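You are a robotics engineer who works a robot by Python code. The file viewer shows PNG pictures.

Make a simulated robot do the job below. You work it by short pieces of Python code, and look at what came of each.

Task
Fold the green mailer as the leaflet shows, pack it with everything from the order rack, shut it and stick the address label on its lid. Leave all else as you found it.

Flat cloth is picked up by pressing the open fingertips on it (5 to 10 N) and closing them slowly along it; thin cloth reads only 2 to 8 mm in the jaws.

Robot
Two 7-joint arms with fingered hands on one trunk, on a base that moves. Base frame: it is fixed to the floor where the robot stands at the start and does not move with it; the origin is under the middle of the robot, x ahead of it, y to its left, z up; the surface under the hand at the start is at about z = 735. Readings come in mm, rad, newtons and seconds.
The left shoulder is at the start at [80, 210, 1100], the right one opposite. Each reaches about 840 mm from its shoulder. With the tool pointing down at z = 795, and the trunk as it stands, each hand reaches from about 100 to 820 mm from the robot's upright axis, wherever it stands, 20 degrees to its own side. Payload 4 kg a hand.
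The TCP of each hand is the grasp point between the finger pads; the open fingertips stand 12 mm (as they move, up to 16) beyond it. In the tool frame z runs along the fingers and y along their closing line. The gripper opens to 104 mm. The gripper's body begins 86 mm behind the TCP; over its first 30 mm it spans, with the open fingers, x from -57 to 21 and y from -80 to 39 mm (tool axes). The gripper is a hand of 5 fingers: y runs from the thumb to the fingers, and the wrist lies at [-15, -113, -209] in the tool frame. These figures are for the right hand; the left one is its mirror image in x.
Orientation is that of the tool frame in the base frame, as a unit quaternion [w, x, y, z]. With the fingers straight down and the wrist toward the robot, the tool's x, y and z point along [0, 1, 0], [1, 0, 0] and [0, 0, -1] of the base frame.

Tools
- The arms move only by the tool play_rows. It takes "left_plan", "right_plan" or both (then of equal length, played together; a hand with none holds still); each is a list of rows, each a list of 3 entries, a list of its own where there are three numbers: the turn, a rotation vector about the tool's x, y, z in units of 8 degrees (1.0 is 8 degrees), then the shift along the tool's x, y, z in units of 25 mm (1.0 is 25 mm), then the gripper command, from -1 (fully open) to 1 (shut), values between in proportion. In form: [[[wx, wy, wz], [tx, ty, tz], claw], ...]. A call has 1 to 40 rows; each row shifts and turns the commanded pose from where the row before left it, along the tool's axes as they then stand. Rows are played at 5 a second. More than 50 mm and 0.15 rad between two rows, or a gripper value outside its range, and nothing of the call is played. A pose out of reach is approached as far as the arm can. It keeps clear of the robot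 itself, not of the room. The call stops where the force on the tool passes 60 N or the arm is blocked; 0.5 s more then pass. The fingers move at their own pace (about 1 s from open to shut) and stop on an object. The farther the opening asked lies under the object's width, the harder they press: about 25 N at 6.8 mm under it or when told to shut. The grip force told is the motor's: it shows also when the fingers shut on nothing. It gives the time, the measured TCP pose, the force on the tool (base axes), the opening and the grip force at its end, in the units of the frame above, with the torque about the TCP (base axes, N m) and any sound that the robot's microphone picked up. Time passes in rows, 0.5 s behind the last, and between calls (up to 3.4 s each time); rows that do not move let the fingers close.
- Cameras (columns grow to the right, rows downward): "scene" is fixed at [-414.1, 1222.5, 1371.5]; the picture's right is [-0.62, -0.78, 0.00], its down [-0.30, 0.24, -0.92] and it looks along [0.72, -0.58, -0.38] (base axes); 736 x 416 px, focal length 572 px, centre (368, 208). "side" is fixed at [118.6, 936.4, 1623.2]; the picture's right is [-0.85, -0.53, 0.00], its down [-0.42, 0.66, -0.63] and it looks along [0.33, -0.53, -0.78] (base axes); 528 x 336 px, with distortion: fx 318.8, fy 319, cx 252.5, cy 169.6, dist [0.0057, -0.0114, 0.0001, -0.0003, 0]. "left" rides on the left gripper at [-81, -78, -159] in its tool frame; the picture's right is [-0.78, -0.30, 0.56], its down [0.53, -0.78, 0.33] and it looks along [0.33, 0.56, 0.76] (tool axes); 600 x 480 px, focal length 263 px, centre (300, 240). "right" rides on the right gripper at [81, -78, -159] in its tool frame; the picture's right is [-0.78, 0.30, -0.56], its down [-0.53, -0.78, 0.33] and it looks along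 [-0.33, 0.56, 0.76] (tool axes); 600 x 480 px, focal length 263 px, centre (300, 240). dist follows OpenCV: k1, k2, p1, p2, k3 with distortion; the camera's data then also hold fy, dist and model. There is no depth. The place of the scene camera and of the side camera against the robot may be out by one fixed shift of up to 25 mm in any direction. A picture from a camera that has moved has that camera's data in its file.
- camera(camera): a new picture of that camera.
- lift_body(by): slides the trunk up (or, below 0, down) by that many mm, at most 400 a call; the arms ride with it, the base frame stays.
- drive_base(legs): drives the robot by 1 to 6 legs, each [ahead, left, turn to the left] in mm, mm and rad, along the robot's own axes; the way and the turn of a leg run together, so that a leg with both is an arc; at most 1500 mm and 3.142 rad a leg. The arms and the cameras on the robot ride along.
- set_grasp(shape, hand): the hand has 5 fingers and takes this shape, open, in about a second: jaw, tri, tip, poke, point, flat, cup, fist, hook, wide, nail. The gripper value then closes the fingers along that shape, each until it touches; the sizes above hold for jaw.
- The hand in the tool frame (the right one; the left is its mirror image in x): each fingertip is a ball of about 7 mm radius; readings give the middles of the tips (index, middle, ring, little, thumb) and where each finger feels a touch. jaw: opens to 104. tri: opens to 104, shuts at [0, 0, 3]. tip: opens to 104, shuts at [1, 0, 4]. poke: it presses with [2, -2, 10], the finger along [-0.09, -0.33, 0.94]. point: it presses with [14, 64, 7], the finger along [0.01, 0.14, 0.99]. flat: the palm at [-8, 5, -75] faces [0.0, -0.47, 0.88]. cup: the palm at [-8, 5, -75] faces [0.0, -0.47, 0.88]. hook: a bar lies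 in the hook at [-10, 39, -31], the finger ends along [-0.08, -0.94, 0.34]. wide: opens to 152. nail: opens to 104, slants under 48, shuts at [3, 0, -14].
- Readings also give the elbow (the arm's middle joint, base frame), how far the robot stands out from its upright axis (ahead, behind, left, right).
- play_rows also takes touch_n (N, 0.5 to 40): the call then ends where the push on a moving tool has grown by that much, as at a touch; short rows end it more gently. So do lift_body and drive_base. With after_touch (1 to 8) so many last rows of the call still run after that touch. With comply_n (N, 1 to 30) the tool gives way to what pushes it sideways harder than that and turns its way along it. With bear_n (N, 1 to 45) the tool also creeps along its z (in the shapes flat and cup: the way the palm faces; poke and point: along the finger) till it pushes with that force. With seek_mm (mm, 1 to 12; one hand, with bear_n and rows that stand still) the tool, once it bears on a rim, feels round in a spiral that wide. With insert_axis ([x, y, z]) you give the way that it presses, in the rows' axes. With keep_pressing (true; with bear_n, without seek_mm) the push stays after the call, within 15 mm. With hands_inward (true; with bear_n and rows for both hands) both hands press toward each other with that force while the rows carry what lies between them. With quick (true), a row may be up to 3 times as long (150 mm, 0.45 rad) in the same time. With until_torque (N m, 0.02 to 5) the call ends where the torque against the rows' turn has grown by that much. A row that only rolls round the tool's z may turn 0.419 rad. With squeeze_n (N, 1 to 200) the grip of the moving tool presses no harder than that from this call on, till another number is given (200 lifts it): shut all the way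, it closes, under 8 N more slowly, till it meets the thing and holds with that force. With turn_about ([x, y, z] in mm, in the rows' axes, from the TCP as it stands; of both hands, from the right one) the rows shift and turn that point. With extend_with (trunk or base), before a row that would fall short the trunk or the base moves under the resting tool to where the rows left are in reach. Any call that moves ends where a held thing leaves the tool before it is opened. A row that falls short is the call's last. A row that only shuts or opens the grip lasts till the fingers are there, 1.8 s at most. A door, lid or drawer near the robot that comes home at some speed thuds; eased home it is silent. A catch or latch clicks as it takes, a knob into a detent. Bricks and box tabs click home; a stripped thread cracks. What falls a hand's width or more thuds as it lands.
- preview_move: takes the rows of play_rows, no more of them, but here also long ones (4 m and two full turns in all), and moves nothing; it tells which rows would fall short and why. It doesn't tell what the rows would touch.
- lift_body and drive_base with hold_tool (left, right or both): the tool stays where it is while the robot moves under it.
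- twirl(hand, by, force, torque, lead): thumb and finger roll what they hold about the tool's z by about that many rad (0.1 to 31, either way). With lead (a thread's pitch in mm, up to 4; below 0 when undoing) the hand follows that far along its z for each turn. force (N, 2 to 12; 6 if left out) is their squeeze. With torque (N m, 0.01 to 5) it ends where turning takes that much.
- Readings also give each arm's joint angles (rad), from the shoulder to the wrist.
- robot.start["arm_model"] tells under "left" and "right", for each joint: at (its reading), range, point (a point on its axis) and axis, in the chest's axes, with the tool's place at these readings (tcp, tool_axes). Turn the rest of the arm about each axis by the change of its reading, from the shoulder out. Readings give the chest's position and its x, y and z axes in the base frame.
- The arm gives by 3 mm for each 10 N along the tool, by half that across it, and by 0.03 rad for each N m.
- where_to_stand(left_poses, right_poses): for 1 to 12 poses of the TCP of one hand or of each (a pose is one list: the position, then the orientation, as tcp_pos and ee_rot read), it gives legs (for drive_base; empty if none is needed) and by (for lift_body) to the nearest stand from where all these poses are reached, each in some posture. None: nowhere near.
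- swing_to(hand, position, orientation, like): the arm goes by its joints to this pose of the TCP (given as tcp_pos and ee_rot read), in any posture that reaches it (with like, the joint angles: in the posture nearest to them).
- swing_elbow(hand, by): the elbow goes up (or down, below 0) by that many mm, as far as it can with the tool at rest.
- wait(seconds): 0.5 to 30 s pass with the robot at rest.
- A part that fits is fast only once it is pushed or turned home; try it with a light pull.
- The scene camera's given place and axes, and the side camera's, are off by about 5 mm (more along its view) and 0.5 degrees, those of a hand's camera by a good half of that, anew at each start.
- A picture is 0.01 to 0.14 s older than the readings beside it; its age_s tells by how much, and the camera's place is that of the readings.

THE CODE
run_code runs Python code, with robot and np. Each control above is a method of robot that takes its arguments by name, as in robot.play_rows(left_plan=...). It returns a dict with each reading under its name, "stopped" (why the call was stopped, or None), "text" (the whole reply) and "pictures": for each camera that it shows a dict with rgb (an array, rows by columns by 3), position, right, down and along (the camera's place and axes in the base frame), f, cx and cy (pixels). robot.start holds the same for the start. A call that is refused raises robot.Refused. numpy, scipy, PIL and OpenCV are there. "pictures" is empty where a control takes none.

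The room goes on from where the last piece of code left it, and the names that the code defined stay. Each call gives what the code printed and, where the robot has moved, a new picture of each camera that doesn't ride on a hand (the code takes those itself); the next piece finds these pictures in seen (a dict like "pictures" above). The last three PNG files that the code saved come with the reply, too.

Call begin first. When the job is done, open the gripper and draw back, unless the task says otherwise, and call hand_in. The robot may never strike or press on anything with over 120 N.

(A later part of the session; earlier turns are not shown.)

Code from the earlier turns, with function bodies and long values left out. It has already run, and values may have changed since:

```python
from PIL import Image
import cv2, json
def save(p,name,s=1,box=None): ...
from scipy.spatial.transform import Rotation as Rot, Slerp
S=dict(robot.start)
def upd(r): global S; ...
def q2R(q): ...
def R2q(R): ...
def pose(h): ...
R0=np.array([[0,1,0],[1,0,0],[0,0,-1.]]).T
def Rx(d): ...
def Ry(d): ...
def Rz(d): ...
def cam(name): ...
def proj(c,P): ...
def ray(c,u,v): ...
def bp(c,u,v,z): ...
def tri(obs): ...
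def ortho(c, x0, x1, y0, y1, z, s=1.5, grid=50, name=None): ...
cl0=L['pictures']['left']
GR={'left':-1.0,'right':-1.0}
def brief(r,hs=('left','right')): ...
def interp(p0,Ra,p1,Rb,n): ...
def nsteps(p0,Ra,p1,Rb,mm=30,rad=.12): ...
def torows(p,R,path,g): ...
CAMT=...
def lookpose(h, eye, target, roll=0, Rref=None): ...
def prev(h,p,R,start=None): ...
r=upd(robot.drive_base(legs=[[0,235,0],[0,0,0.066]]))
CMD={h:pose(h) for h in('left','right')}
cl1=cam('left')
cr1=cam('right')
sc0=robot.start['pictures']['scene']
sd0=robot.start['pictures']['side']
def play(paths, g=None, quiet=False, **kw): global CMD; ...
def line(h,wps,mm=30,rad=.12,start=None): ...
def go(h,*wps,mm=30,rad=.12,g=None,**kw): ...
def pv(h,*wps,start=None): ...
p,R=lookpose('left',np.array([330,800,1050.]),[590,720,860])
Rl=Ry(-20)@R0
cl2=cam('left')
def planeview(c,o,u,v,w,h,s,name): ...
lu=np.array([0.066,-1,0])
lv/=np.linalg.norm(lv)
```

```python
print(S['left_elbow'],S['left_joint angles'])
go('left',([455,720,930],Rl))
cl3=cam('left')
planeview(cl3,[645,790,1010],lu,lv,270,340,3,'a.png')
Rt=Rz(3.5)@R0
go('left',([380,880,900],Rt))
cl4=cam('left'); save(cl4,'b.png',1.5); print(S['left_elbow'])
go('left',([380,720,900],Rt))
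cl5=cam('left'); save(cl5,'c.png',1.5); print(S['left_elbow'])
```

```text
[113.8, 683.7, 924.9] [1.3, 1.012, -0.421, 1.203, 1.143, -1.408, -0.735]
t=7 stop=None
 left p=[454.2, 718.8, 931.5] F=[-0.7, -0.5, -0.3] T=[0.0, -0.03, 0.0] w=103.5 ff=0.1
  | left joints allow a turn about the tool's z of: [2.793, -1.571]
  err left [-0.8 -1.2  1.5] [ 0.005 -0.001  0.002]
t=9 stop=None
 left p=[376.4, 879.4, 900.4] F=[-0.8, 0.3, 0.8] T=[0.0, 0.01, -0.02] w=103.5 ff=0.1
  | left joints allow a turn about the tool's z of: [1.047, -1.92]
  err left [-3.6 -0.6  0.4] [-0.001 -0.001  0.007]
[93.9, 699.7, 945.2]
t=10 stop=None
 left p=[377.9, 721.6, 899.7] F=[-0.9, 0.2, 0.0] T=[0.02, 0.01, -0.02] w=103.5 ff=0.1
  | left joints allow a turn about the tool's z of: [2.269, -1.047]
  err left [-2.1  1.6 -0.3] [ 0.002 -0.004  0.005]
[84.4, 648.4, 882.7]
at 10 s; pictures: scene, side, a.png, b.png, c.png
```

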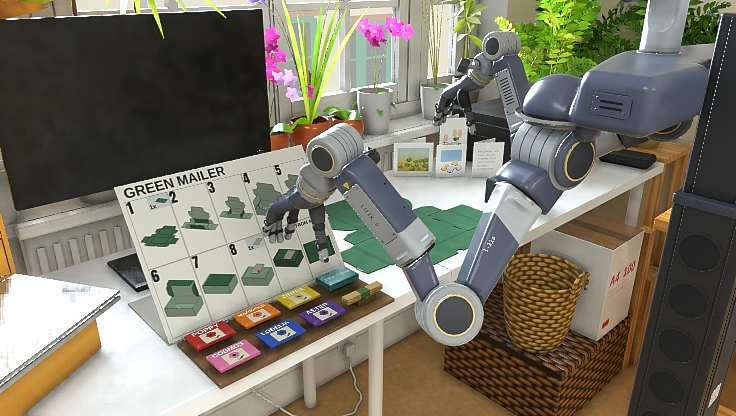

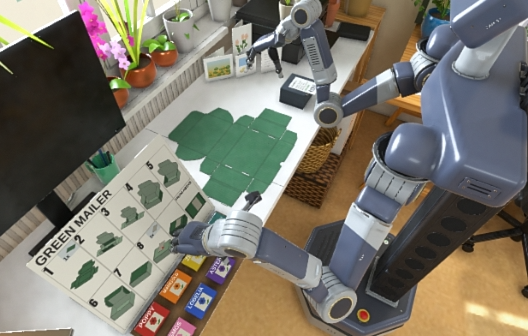

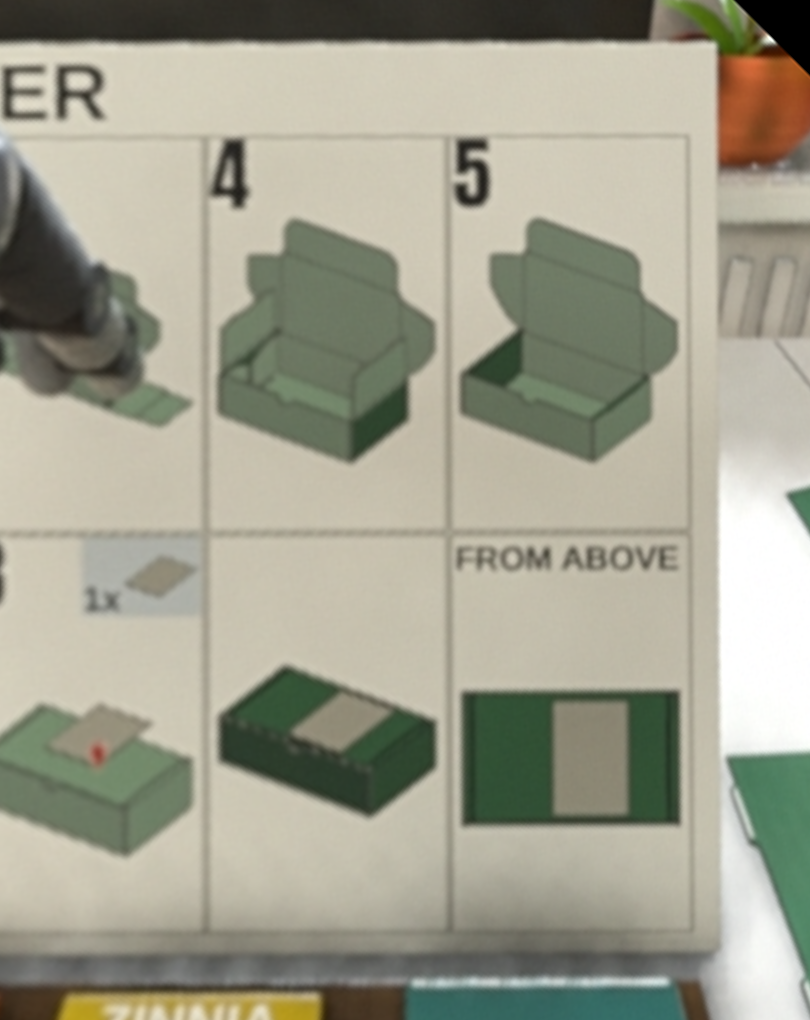

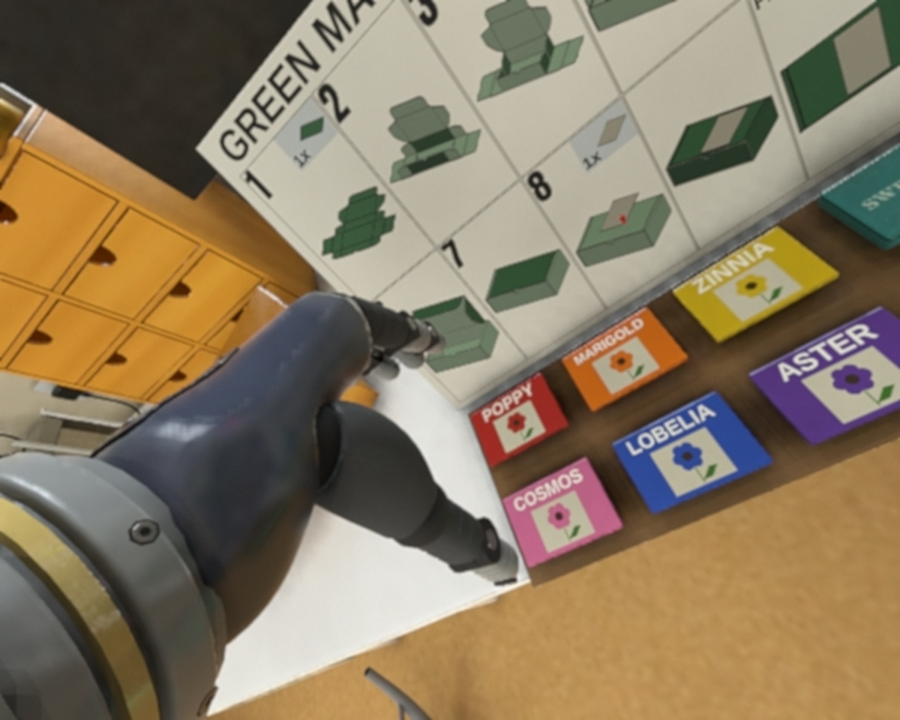

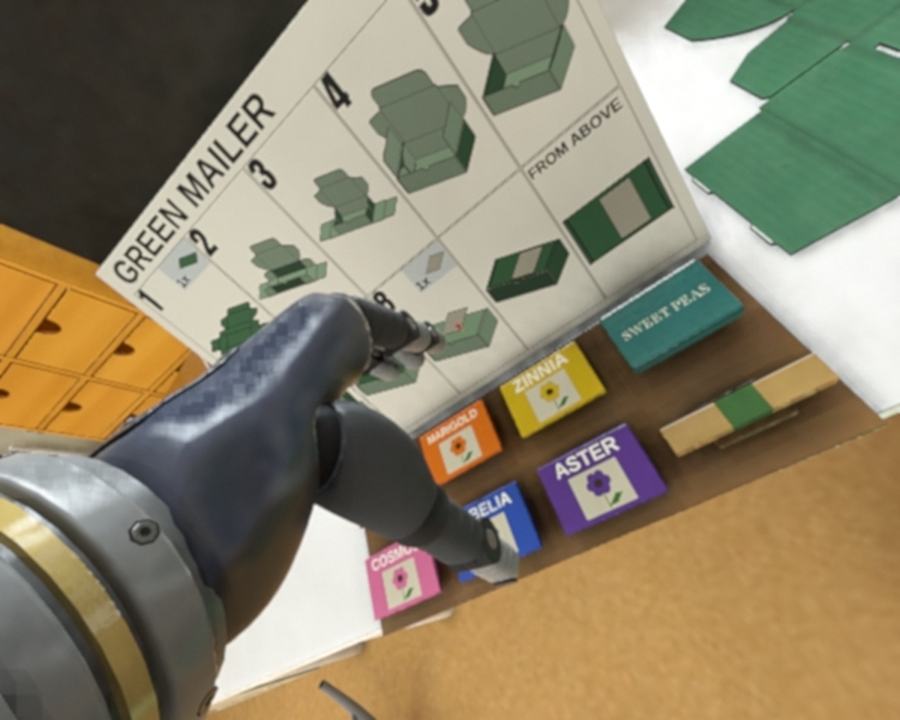

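```python
go('left',([400,560,950],Rt),quiet=True)
p,R=lookpose('right',np.array([450,200,1020.]),[545,200,735],Rref=Rt); print(p,R)
pv('right',(p,R))
go('right',([500,100,900],Rt))
cr2=cam('right'); save(cr2,'a.png',1.5)
go('right',([430,60,830],Rt))
cr3=cam('right'); save(cr3,'b.png',1.5); print(S['right_elbow'])
cl6=cam('left'); save(cl6,'c.png',1.5)
```

```text
[481.32747168 181.43240596 825.93987022] [[-0.10665087  0.94159338 -0.31941743]
 [ 0.94291856  0.19770946  0.26798426]
 [ 0.31548406 -0.27260386 -0.90893176]]
4 every row is in reach
t=14 stop=None
 right p=[500.4, 97.3, 902.4] F=[-0.3, -0.1, -0.3] T=[-0.02, 0.0, -0.02] w=103.6 ff=0.0
  | right joints allow a turn about the tool's z of: [3.316, -3.665]
  err right [ 0.4 -2.7  2.4] [-0.001  0.001 -0.003]
t=15 stop=None
 right p=[430.7, 59.8, 828.6] F=[-0.2, -0.5, 0.0] T=[0.02, 0.02, 0.01] w=103.8 ff=0.1
  | right joints allow a turn about the tool's z of: [3.665, -4.014]
  err right [ 0.7 -0.2 -1.4] [-0.     0.    -0.003]
[134.4, 48.7, 803.2]
at 15 s; pictures: scene, side, a.png, b.png, c.png
```

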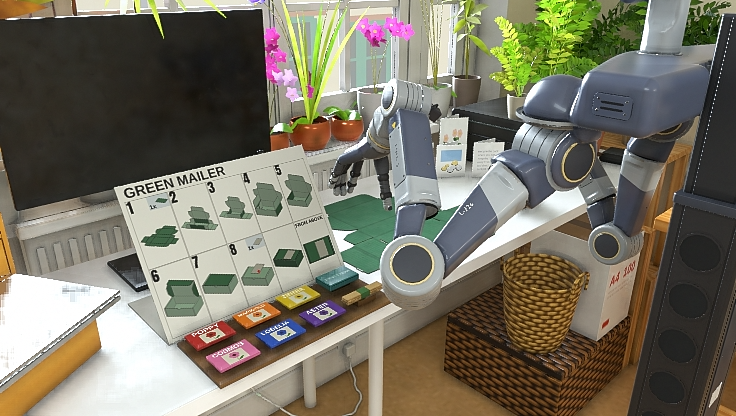

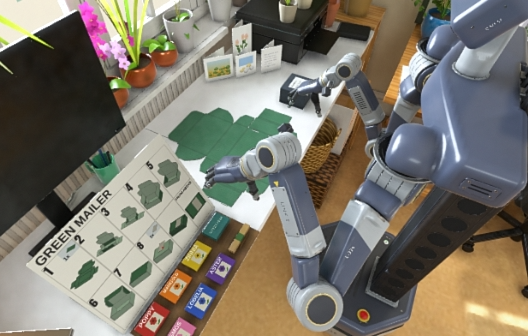

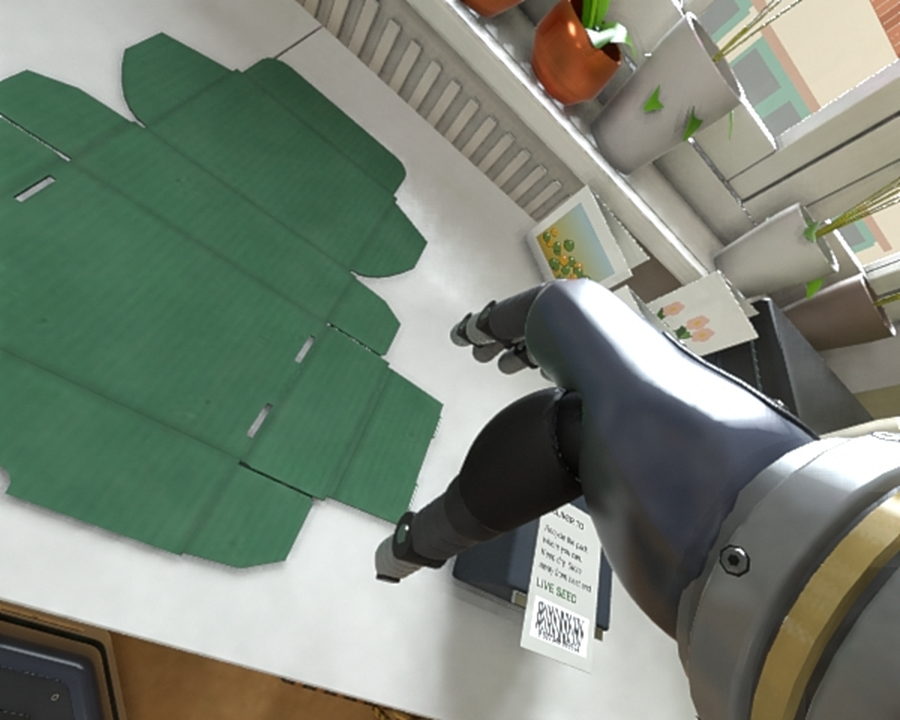

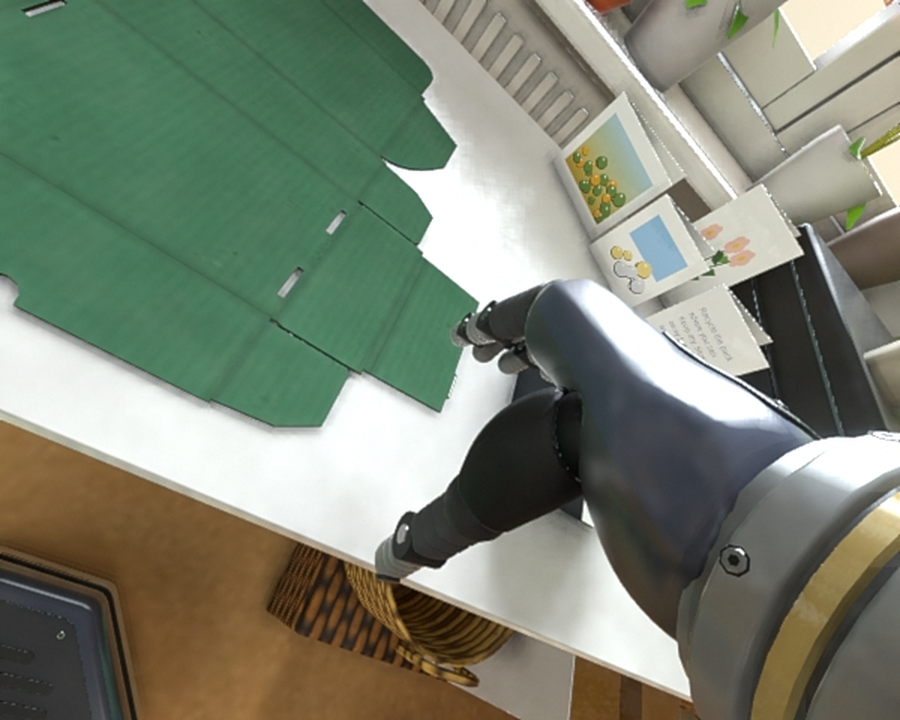

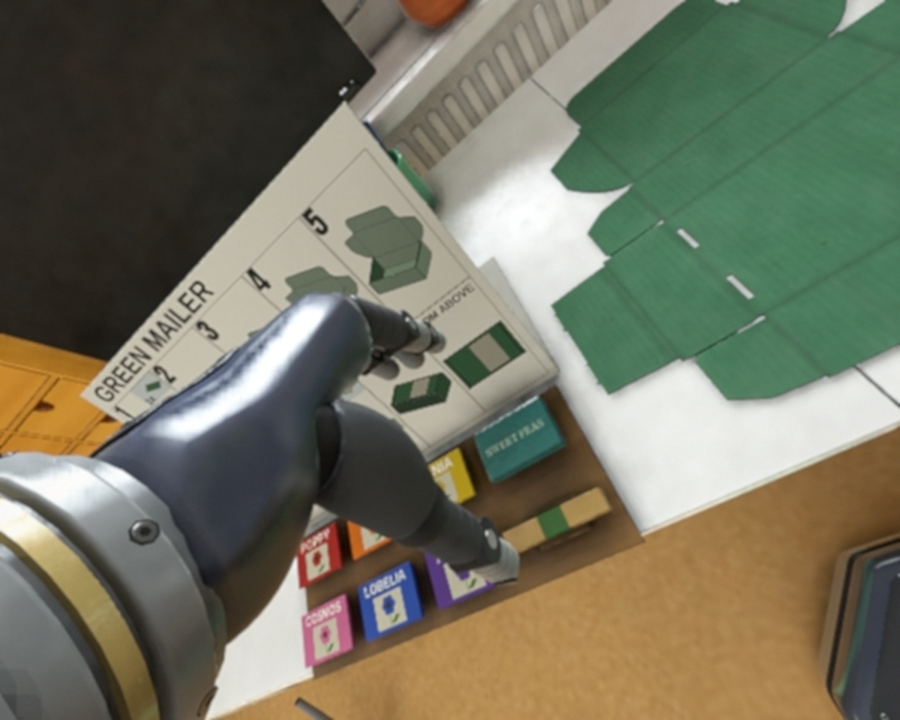

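```python
def T(*obs,s=1.5):
    P,e=tri([(c,u/s,v/s) for c,u,v in obs]); print(np.round(P,1),e); return P
print('front wall right corner'); T((cr1,167,654),(cr2,181,553),(cr3,208,402))
print('notch right'); T((cr1,26,617),(cr2,6,492),(cr3,14,305))
print('front R ear tip'); T((cr1,258,650),(cr2,286,561),(cr3,322,427))
print('base FR'); T((cr1,220,565),(cr2,240,463),(cr3,271,320))
print('base BR'); T((cr1,301,424),(cr2,328,324),(cr3,359,201))
print('side R inner front corner'); T((cr1,363,605),(cr3,440,412))
print('side R inner back corner'); T((cr1,405,486),(cr2,442,404),(cr3,478,302))
print('wing R corner'); T((cr1,396,330),(cr2,427,242),(cr3,456,146))
print('wing L corner'); T((cr1,156,168),(cr2,162,33),(cl6,552,171),(cl1,604,201))
print('side L inner corners'); T((cl6,553,305),(cl1,613,341),(cl5,686,169));T((cl6,609,393),(cl1,682,433),(cl5,791,253))
print('base FL'); T((cl6,765,317),(cl1,846,365),(cl0,578,501))
print('base BL'); T((cl6,663,221),(cl1,730,260),(cl0,518,396),(cr1,76,306),(cr2,70,160))
BX={'o':np.array([536,272,735.]),'a':3.8}
def Rb(): return Rz(BX['a'])
def W(u,v=None,z=None):
    p=np.array(u if v is None else [u,v,z],float); return BX['o']+p@Rb().T
def Bf(P): return (np.array(P,float)-BX['o'])@Rb()
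def bortho(c,u0,u1,v0,v1,z=0,s=2,grid=20,name=None):
    H=int((u1-u0)*s); Wd=int((v1-v0)*s)
    U=u1-(np.arange(H)+.5)/s; V=v1-(np.arange(Wd)+.5)/s
    P=W(np.stack(np.broadcast_arrays(U[:,None],V[None,:],np.array(float(z))),-1))
    uv=proj(c,P).astype(np.float32)-0.5
    im=cv2.remap(np.ascontiguousarray(c['rgb']),uv[...,0],uv[...,1],cv2.INTER_CUBIC)
    im=(255*(im/255.)**.75).astype(np.uint8)
    if grid:
        ov=im.copy()
        for x in range(int(np.ceil(u0/grid))*grid,int(u1)+1,grid):
            r=int((u1-x)*s); cv2.line(ov,(0,r),(Wd,r),(255,0,0),1)
        for y in range(int(np.ceil(v0/grid))*grid,int(v1)+1,grid):
            q=int((v1-y)*s); cv2.line(ov,(q,0),(q,H),(255,0,0),1)
        im=cv2.addWeighted(ov,.2,im,.8,0)
        for x in range(int(np.ceil(u0/grid))*grid,int(u1)+1,grid):
            cv2.putText(im,str(x),(2,int((u1-x)*s)-2),0,.4,(255,0,0),1)
        for y in range(int(np.ceil(v0/grid))*grid,int(v1)+1,grid):
            cv2.putText(im,str(y),(int((v1-y)*s)+2,12),0,.35,(255,0,0),1)
    if name: Image.fromarray(im).save(name)
    return im
bortho(cr3,-200,160,-280,80,1,3,name='a.png');bortho(cl6,-200,340,-60,300,1,2.2,name='b.png');bortho(cr2,-200,340,-280,200,1,2.2,name='c.png')
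```

```text
front wall right corner
[411.8 158.7 736.1] [[1.4, -0.4], [-1.6, 0.5], [-0.0, -0.1]]
notch right
[405.2 251.9 738.2] [[0.3, -0.2], [-0.8, 0.5], [0.6, -0.1]]
front R ear tip
[432.8  97.6 738.4] [[1.2, 0.2], [-1.2, -0.2], [-0.2, -0.0]]
base FR
[474.4 161.8 738.7] [[0.8, 0.3], [-0.8, -0.6], [-0.1, 0.2]]
base BR
[609.  170.8 740.9] [[0.5, 0.3], [-0.6, -0.6], [0.2, 0.3]]
side R inner front corner
[491.8  26.4 737.3] [[0.2, 0.1], [-0.2, -0.1]]
side R inner back corner
[610.6  36.2 739.6] [[0.6, 0.2], [-0.6, -0.2], [0.0, -0.1]]
wing R corner
[776.4 136.6 740.2] [[0.3, -0.1], [-0.6, 0.2], [0.3, -0.1]]
wing L corner
[758.  439.1 736.8] [[-0.4, 0.6], [-0.5, 1.1], [-0.5, 0.1], [-0.3, -1.2]]
side L inner corners
[580.4 516.8 732.3] [[-0.2, 1.5], [-0.3, -1.3], [0.7, -0.3]]
[461.4 508.1 731.2] [[0.8, 1.1], [-1.1, -0.7], [0.3, -0.7]]
base FL
[460.2 372.5 733.5] [[0.7, 1.5], [0.3, -1.1], [-0.7, -0.5]]
base BL
[596.6 382.3 735.4] [[0.4, 0.9], [-0.3, -1.2], [-0.9, -0.6], [-0.1, 0.8], [-0.7, 0.9]]
at 15 s; pictures: a.png, b.png, c.png
```

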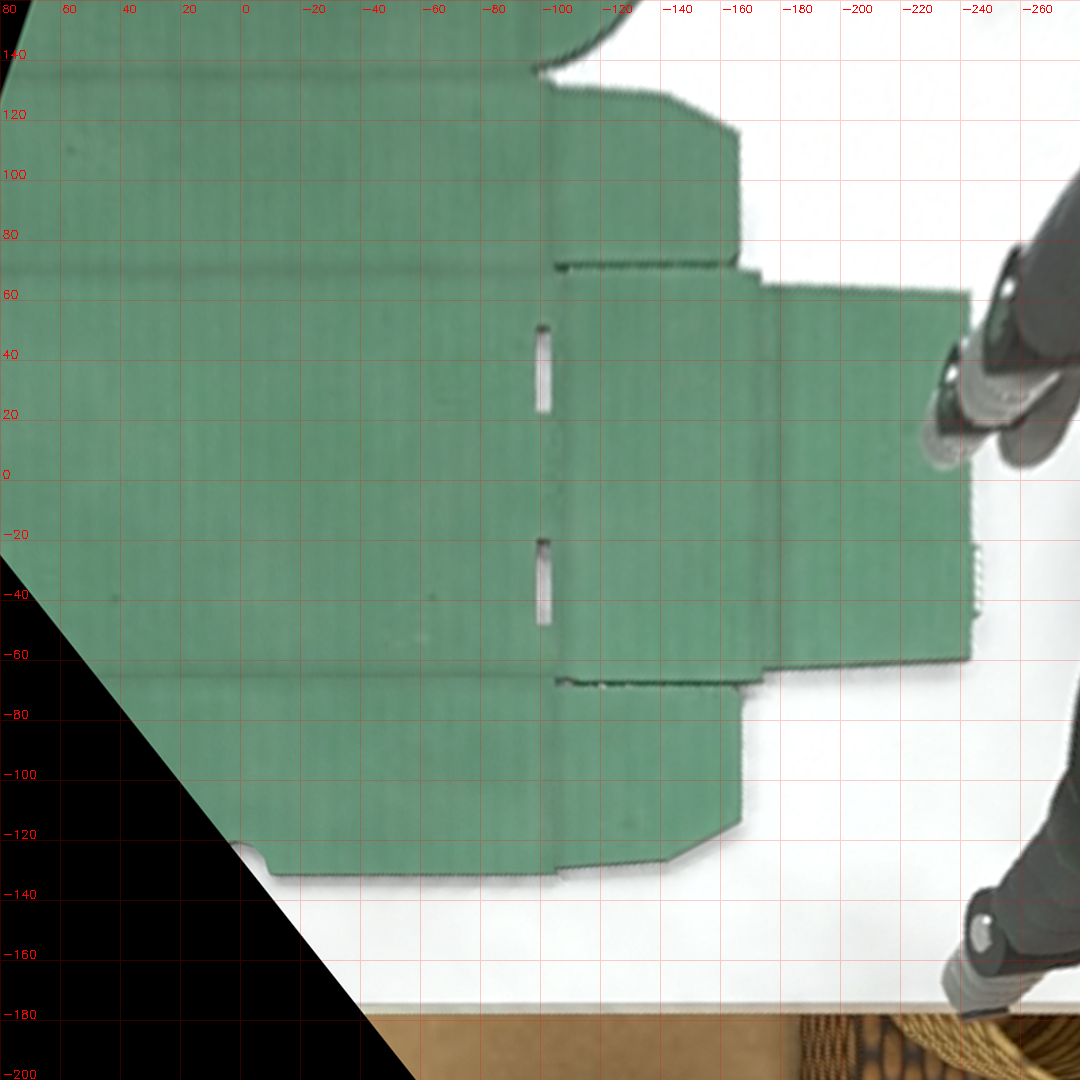

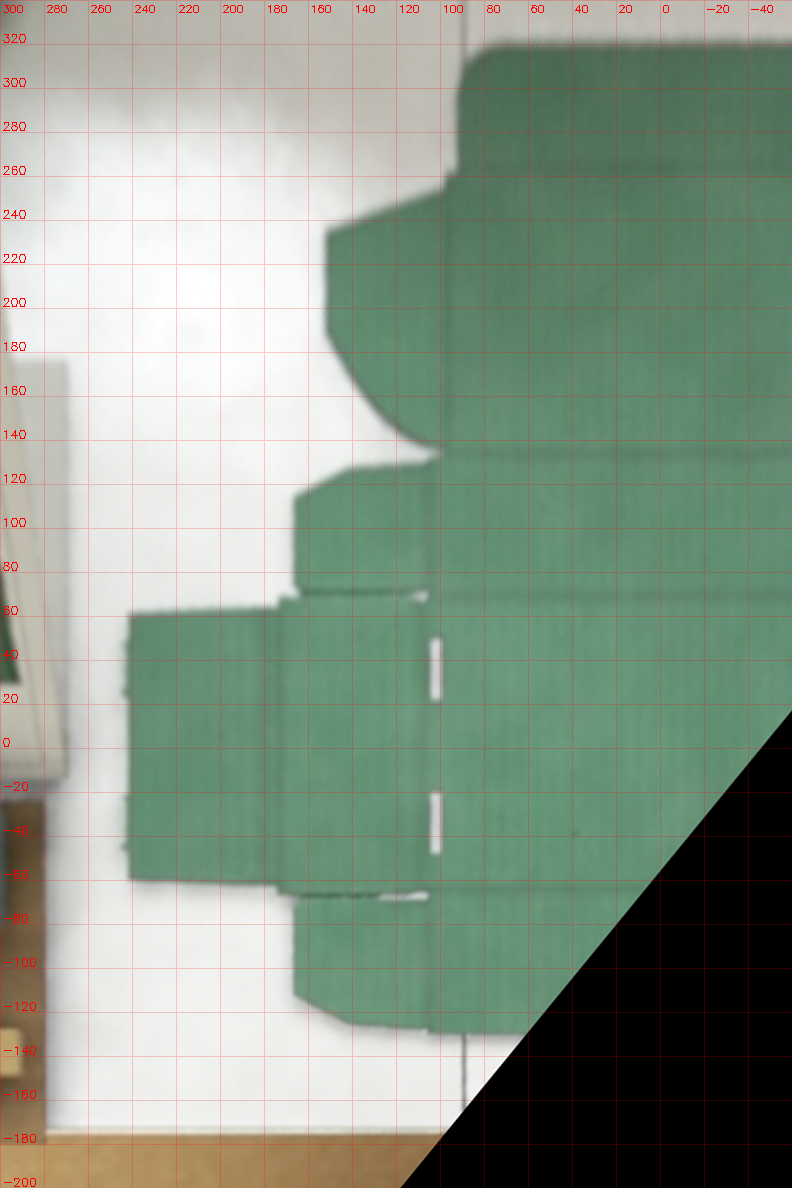

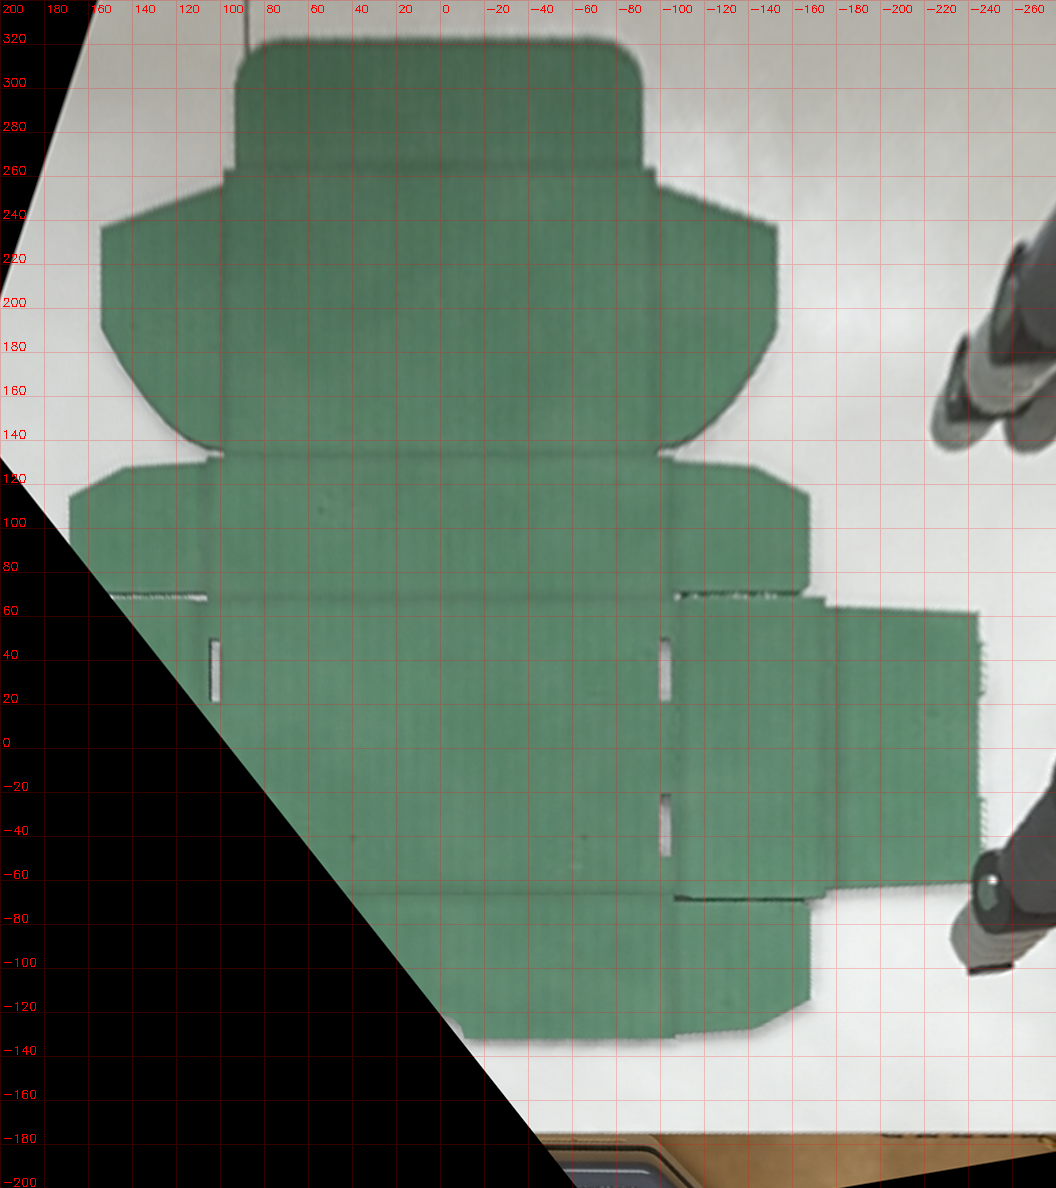

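```python
BX['o']=W(1.5,0,0)
go('right',([470,120,900],Rt),quiet=True)
go('left',([500,330,930],Rt),quiet=True)
def shape(h,s):
    r=upd(robot.set_grasp(shape=s,hand=h)); GR[h]=-1.0; return r
def grip(h,g,n=1,**kw):
    return play({h:[CMD[h]]*n},g={h:g},quiet=True,**kw)
ims=[]
for s,g in[('nail',-1),('nail',0.2),('nail',1),('poke',-1),('point',-1),('flat',-1)]:
    if S['left_shape']!=s: shape('left',s)
    grip('left',g,2)
    print(s,g,S['left_width'],S['left_fingertips'])
    ims.append(cam('right')['rgb'][:300,:400])
save(np.vstack([np.hstack(ims[:3]),np.hstack(ims[3:])]),'a.png',1.3)
print(pose('left'))
```

```text
nail -1 98.2 [[0.1, 58.1, 2.8], [8.8, -4.1, -46.5], [25.2, -6.4, -54.2], [35.8, -8.3, -60.8], [0.0, -59.4, 2.3]]
nail 0.2 41.3 [[-1.3, 28.6, -13.8], [8.8, -4.1, -46.5], [25.3, -7.0, -55.4], [35.7, -7.8, -62.0], [-0.9, -28.4, -14.8]]
nail 1 0.4 [[-5.0, 2.3, -14.3], [9.0, -3.9, -48.4], [25.5, -6.7, -57.1], [35.8, -7.6, -62.9], [-3.3, -8.2, -14.7]]
poke -1 0.4 [[-2.3, 0.2, 3.3], [7.7, -2.5, -47.3], [25.1, -7.7, -54.5], [37.5, -8.3, -62.6], [-6.4, -4.0, -40.7]]
point -1 0.4 [[-14.6, 58.7, 3.1], [9.8, -7.4, -58.1], [25.0, -10.2, -63.2], [37.5, -10.2, -66.8], [-17.8, 31.1, -27.2]]
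flat -1 0.4 [[-11.7, 93.0, -21.0], [10.4, 106.2, -19.2], [32.8, 97.7, -23.3], [55.2, 75.4, -35.2], [-40.8, 56.2, -45.8]]
(array([496.8, 328.6, 931.3]), array([[-0.05798468,  0.99831653,  0.0013732 ],
       [ 0.99831653,  0.05798268,  0.00145527],
       [ 0.0013732 ,  0.00145527, -0.999998  ]]))
at 31 s; pictures: scene, side, a.png
```

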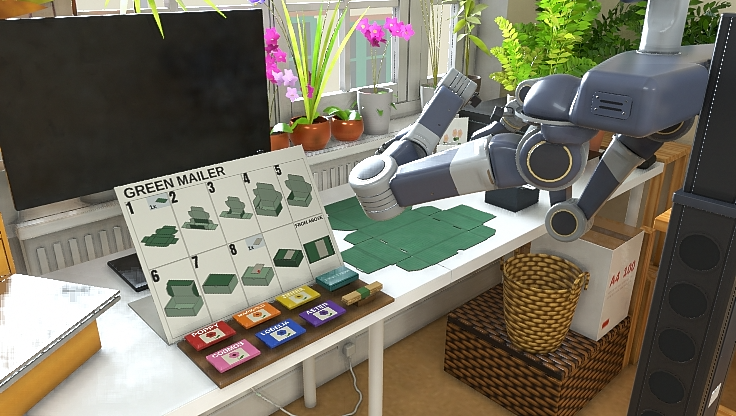

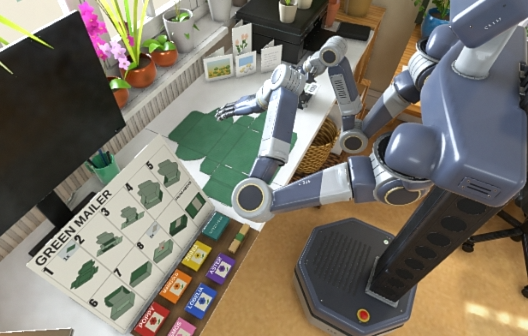

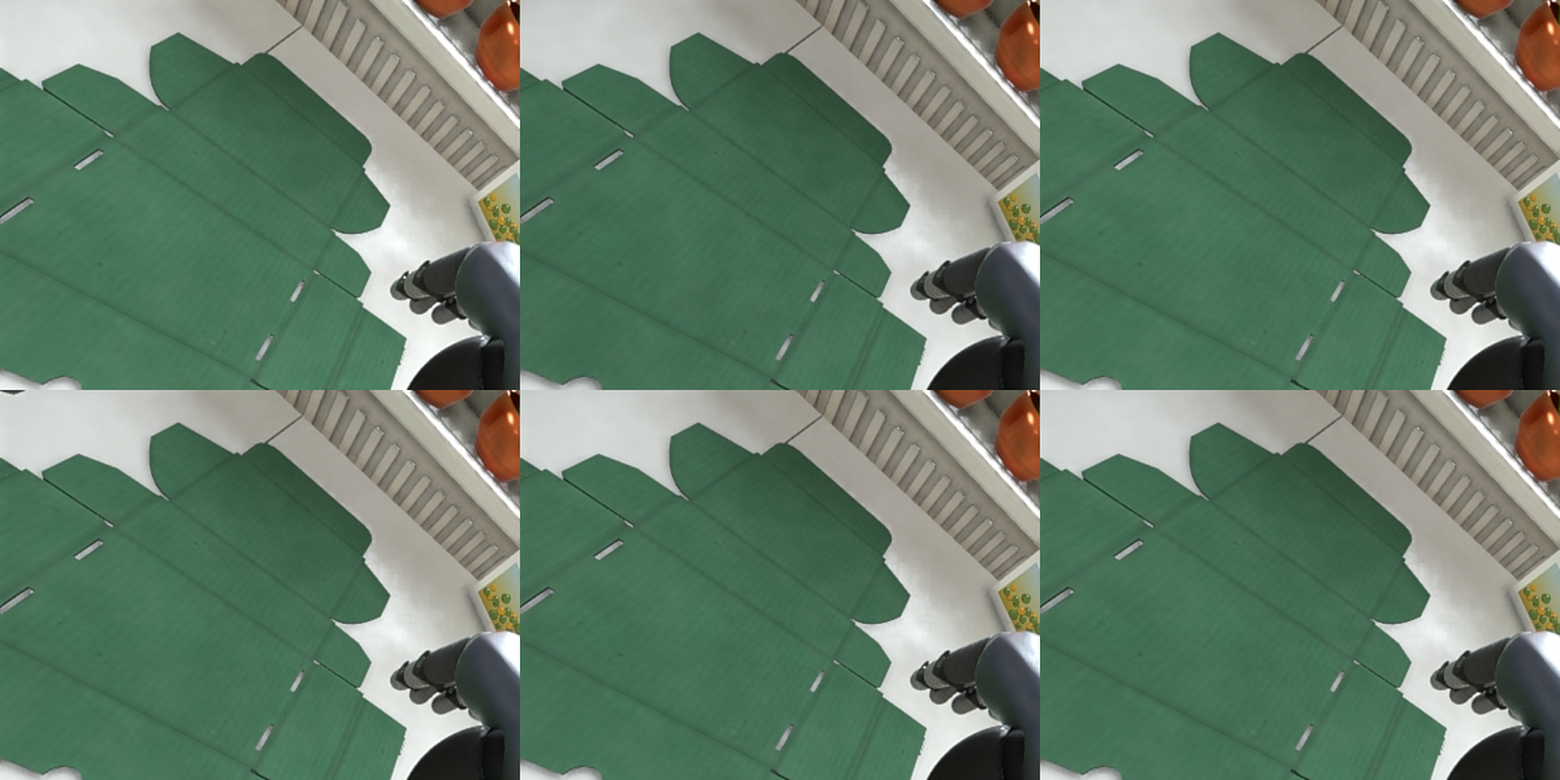

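```python
def lookpix(h,eye,target,px=(300,240),Rref=None,roll=0):
    Rref=Rt if Rref is None else Rref
    d=np.array([(px[0]-300)/262.8,(px[1]-240)/262.8,1]); d/=np.linalg.norm(d)
    a=Rref@CAMT[h][1]@d; b=np.array(target,float)-eye; b/=np.linalg.norm(b)
    ax=np.cross(a,b); an=np.arctan2(np.linalg.norm(ax),a@b)
    R=Rot.from_rotvec(b*np.radians(roll)).as_matrix()@Rot.from_rotvec(ax/np.linalg.norm(ax)*an).as_matrix()@Rref
    return np.array(eye,float)-R@CAMT[h][0],R
p,R=lookpix('right',np.array([480,150,990.]),[510,330,950],(170,170)); print(p,R.round(2), p+R@[-15,-113,-209])
pv('right',(p,R))
```

```text
[551.63949856 276.28103328 856.18526659] [[-0.54  0.81 -0.23]
 [ 0.43  0.49  0.76]
 [ 0.73  0.31 -0.61]] [514.81982272  55.62684772 937.61647598]
6 every row is in reach
at 31 s; pictures: scene, side
```

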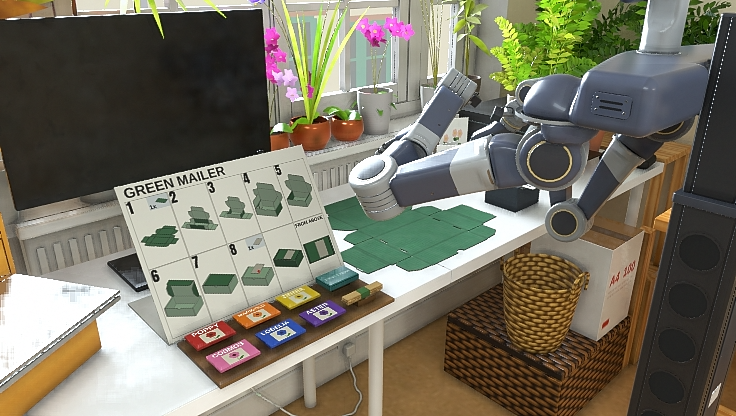

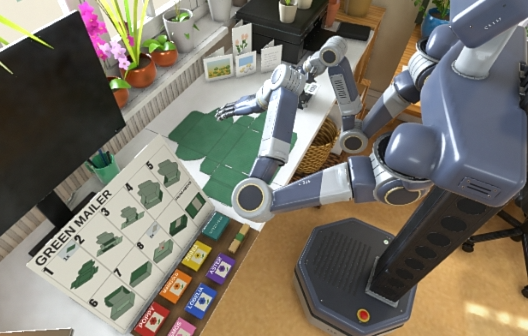

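```python
go('left',([510,340,985],Rt),quiet=True)
p,R=lookpix('right',np.array([490,160,1010.]),[515,340,1000],(170,150))
go('right',(p,R))
ims=[]
def sideview(c,h,s=3):
    p,R=pose(h)
    o=p+R@[0,-110,-130]
    im=planeview(c,o,R[:,1],R[:,2],230,160,s,'tmp.png').copy()
    for y in range(-100,121,20): cv2.line(im,(int((y+110)*s),0),(int((y+110)*s),10),(255,0,0),1); cv2.putText(im,str(y),(int((y+110)*s),20),0,.35,(255,0,0),1)
    for z in range(-120,21,20): cv2.line(im,(0,int((z+130)*s)),(10,int((z+130)*s)),(255,0,0),1); cv2.putText(im,str(z),(12,int((z+130)*s)),0,.35,(255,0,0),1)
    for t in S[h+'_fingertips']: cv2.circle(im,(int((t[1]+110)*s),int((t[2]+130)*s)),2,(0,255,0),-1)
    return im
for s,g in[('flat',-1),('point',-1),('poke',-1),('jaw',-1),('jaw',1),('tip',1),('nail',-1),('nail',0.2),('nail',1),('hook',-1),('wide',-1),('tri',0)]:
    if S['left_shape']!=s: shape('left',s)
    grip('left',g,2)
    print(s,g,S['left_width'],S['left_fingertips'])
    ims.append(sideview(cam('right'),'left'))
for k,n in enumerate('abc'):
    save(np.vstack([np.hstack(ims[4*k:4*k+2]),np.hstack(ims[4*k+2:4*k+4])]),n+'.png')
import os; os.remove('tmp.png')
```

```text
t=35 stop=None
 right p=[564.3, 299.2, 892.4] F=[-0.4, -0.1, -0.2] T=[0.0, 0.02, 0.02] w=103.8 ff=0.0
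  | right joints allow a turn about the tool's z of: [2.793, -1.222]
  err right [-0.1 -2.5 -1.9] [ 0.003 -0.002  0.002]
flat -1 0.4 [[-11.7, 93.0, -21.0], [10.4, 106.2, -19.2], [32.8, 97.7, -23.3], [55.7, 76.0, -36.1], [-40.8, 56.2, -45.8]]
point -1 0.4 [[-12.8, 58.8, 2.5], [10.2, -7.1, -56.7], [24.9, -8.4, -62.9], [36.9, -9.7, -65.6], [-17.4, 30.8, -27.4]]
poke -1 0.4 [[-2.5, 1.1, 3.1], [8.6, -2.1, -47.4], [25.4, -6.6, -54.7], [37.1, -8.8, -62.1], [-5.6, -3.2, -40.3]]
jaw -1 99.6 [[-6.1, 58.1, 2.9], [10.9, 59.2, 3.9], [28.4, 58.7, 0.5], [42.8, 56.8, -19.2], [0.1, -59.1, 1.7]]
jaw 1 0.0 [[-5.5, 2.9, 4.1], [10.8, 2.9, 4.2], [26.6, 3.9, 0.9], [43.3, 5.9, -11.9], [0.2, -6.8, 2.6]]
tip 1 0.0 [[-2.7, 1.2, 2.9], [9.1, -4.2, -50.2], [25.1, -6.7, -57.8], [36.3, -8.0, -64.9], [3.0, -4.3, 2.1]]
nail -1 98.3 [[-0.1, 57.6, 2.2], [9.1, -3.9, -46.9], [23.6, -7.2, -55.9], [35.2, -8.1, -62.6], [0.2, -59.7, 1.9]]
nail 0.2 42.9 [[-1.5, 28.5, -13.8], [9.1, -3.9, -46.9], [24.8, -6.6, -55.1], [35.2, -8.1, -62.6], [-1.2, -29.0, -14.9]]
nail 1 0.0 [[-4.1, 4.0, -12.5], [9.1, -3.9, -46.9], [24.8, -6.6, -55.1], [36.3, -8.4, -62.4], [-1.7, -6.9, -14.5]]
hook -1 39.7 [[-7.3, 32.8, -16.4], [10.1, 36.8, -11.2], [28.1, 31.3, -14.8], [46.6, 21.2, -29.5], [-48.8, 48.5, -41.1]]
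wide -1 151.6 [[-6.4, 81.6, -14.3], [10.9, 83.5, -13.0], [26.5, 84.1, -17.3], [45.8, 77.7, -37.9], [0.3, -84.1, -15.0]]
tri 0 50.7 [[-8.0, 33.3, 4.2], [8.5, 33.6, 4.1], [25.2, -7.4, -56.0], [35.9, -7.9, -62.4], [0.4, -32.8, 2.6]]
at 64 s; pictures: scene, side, a.png, b.png, c.png
```

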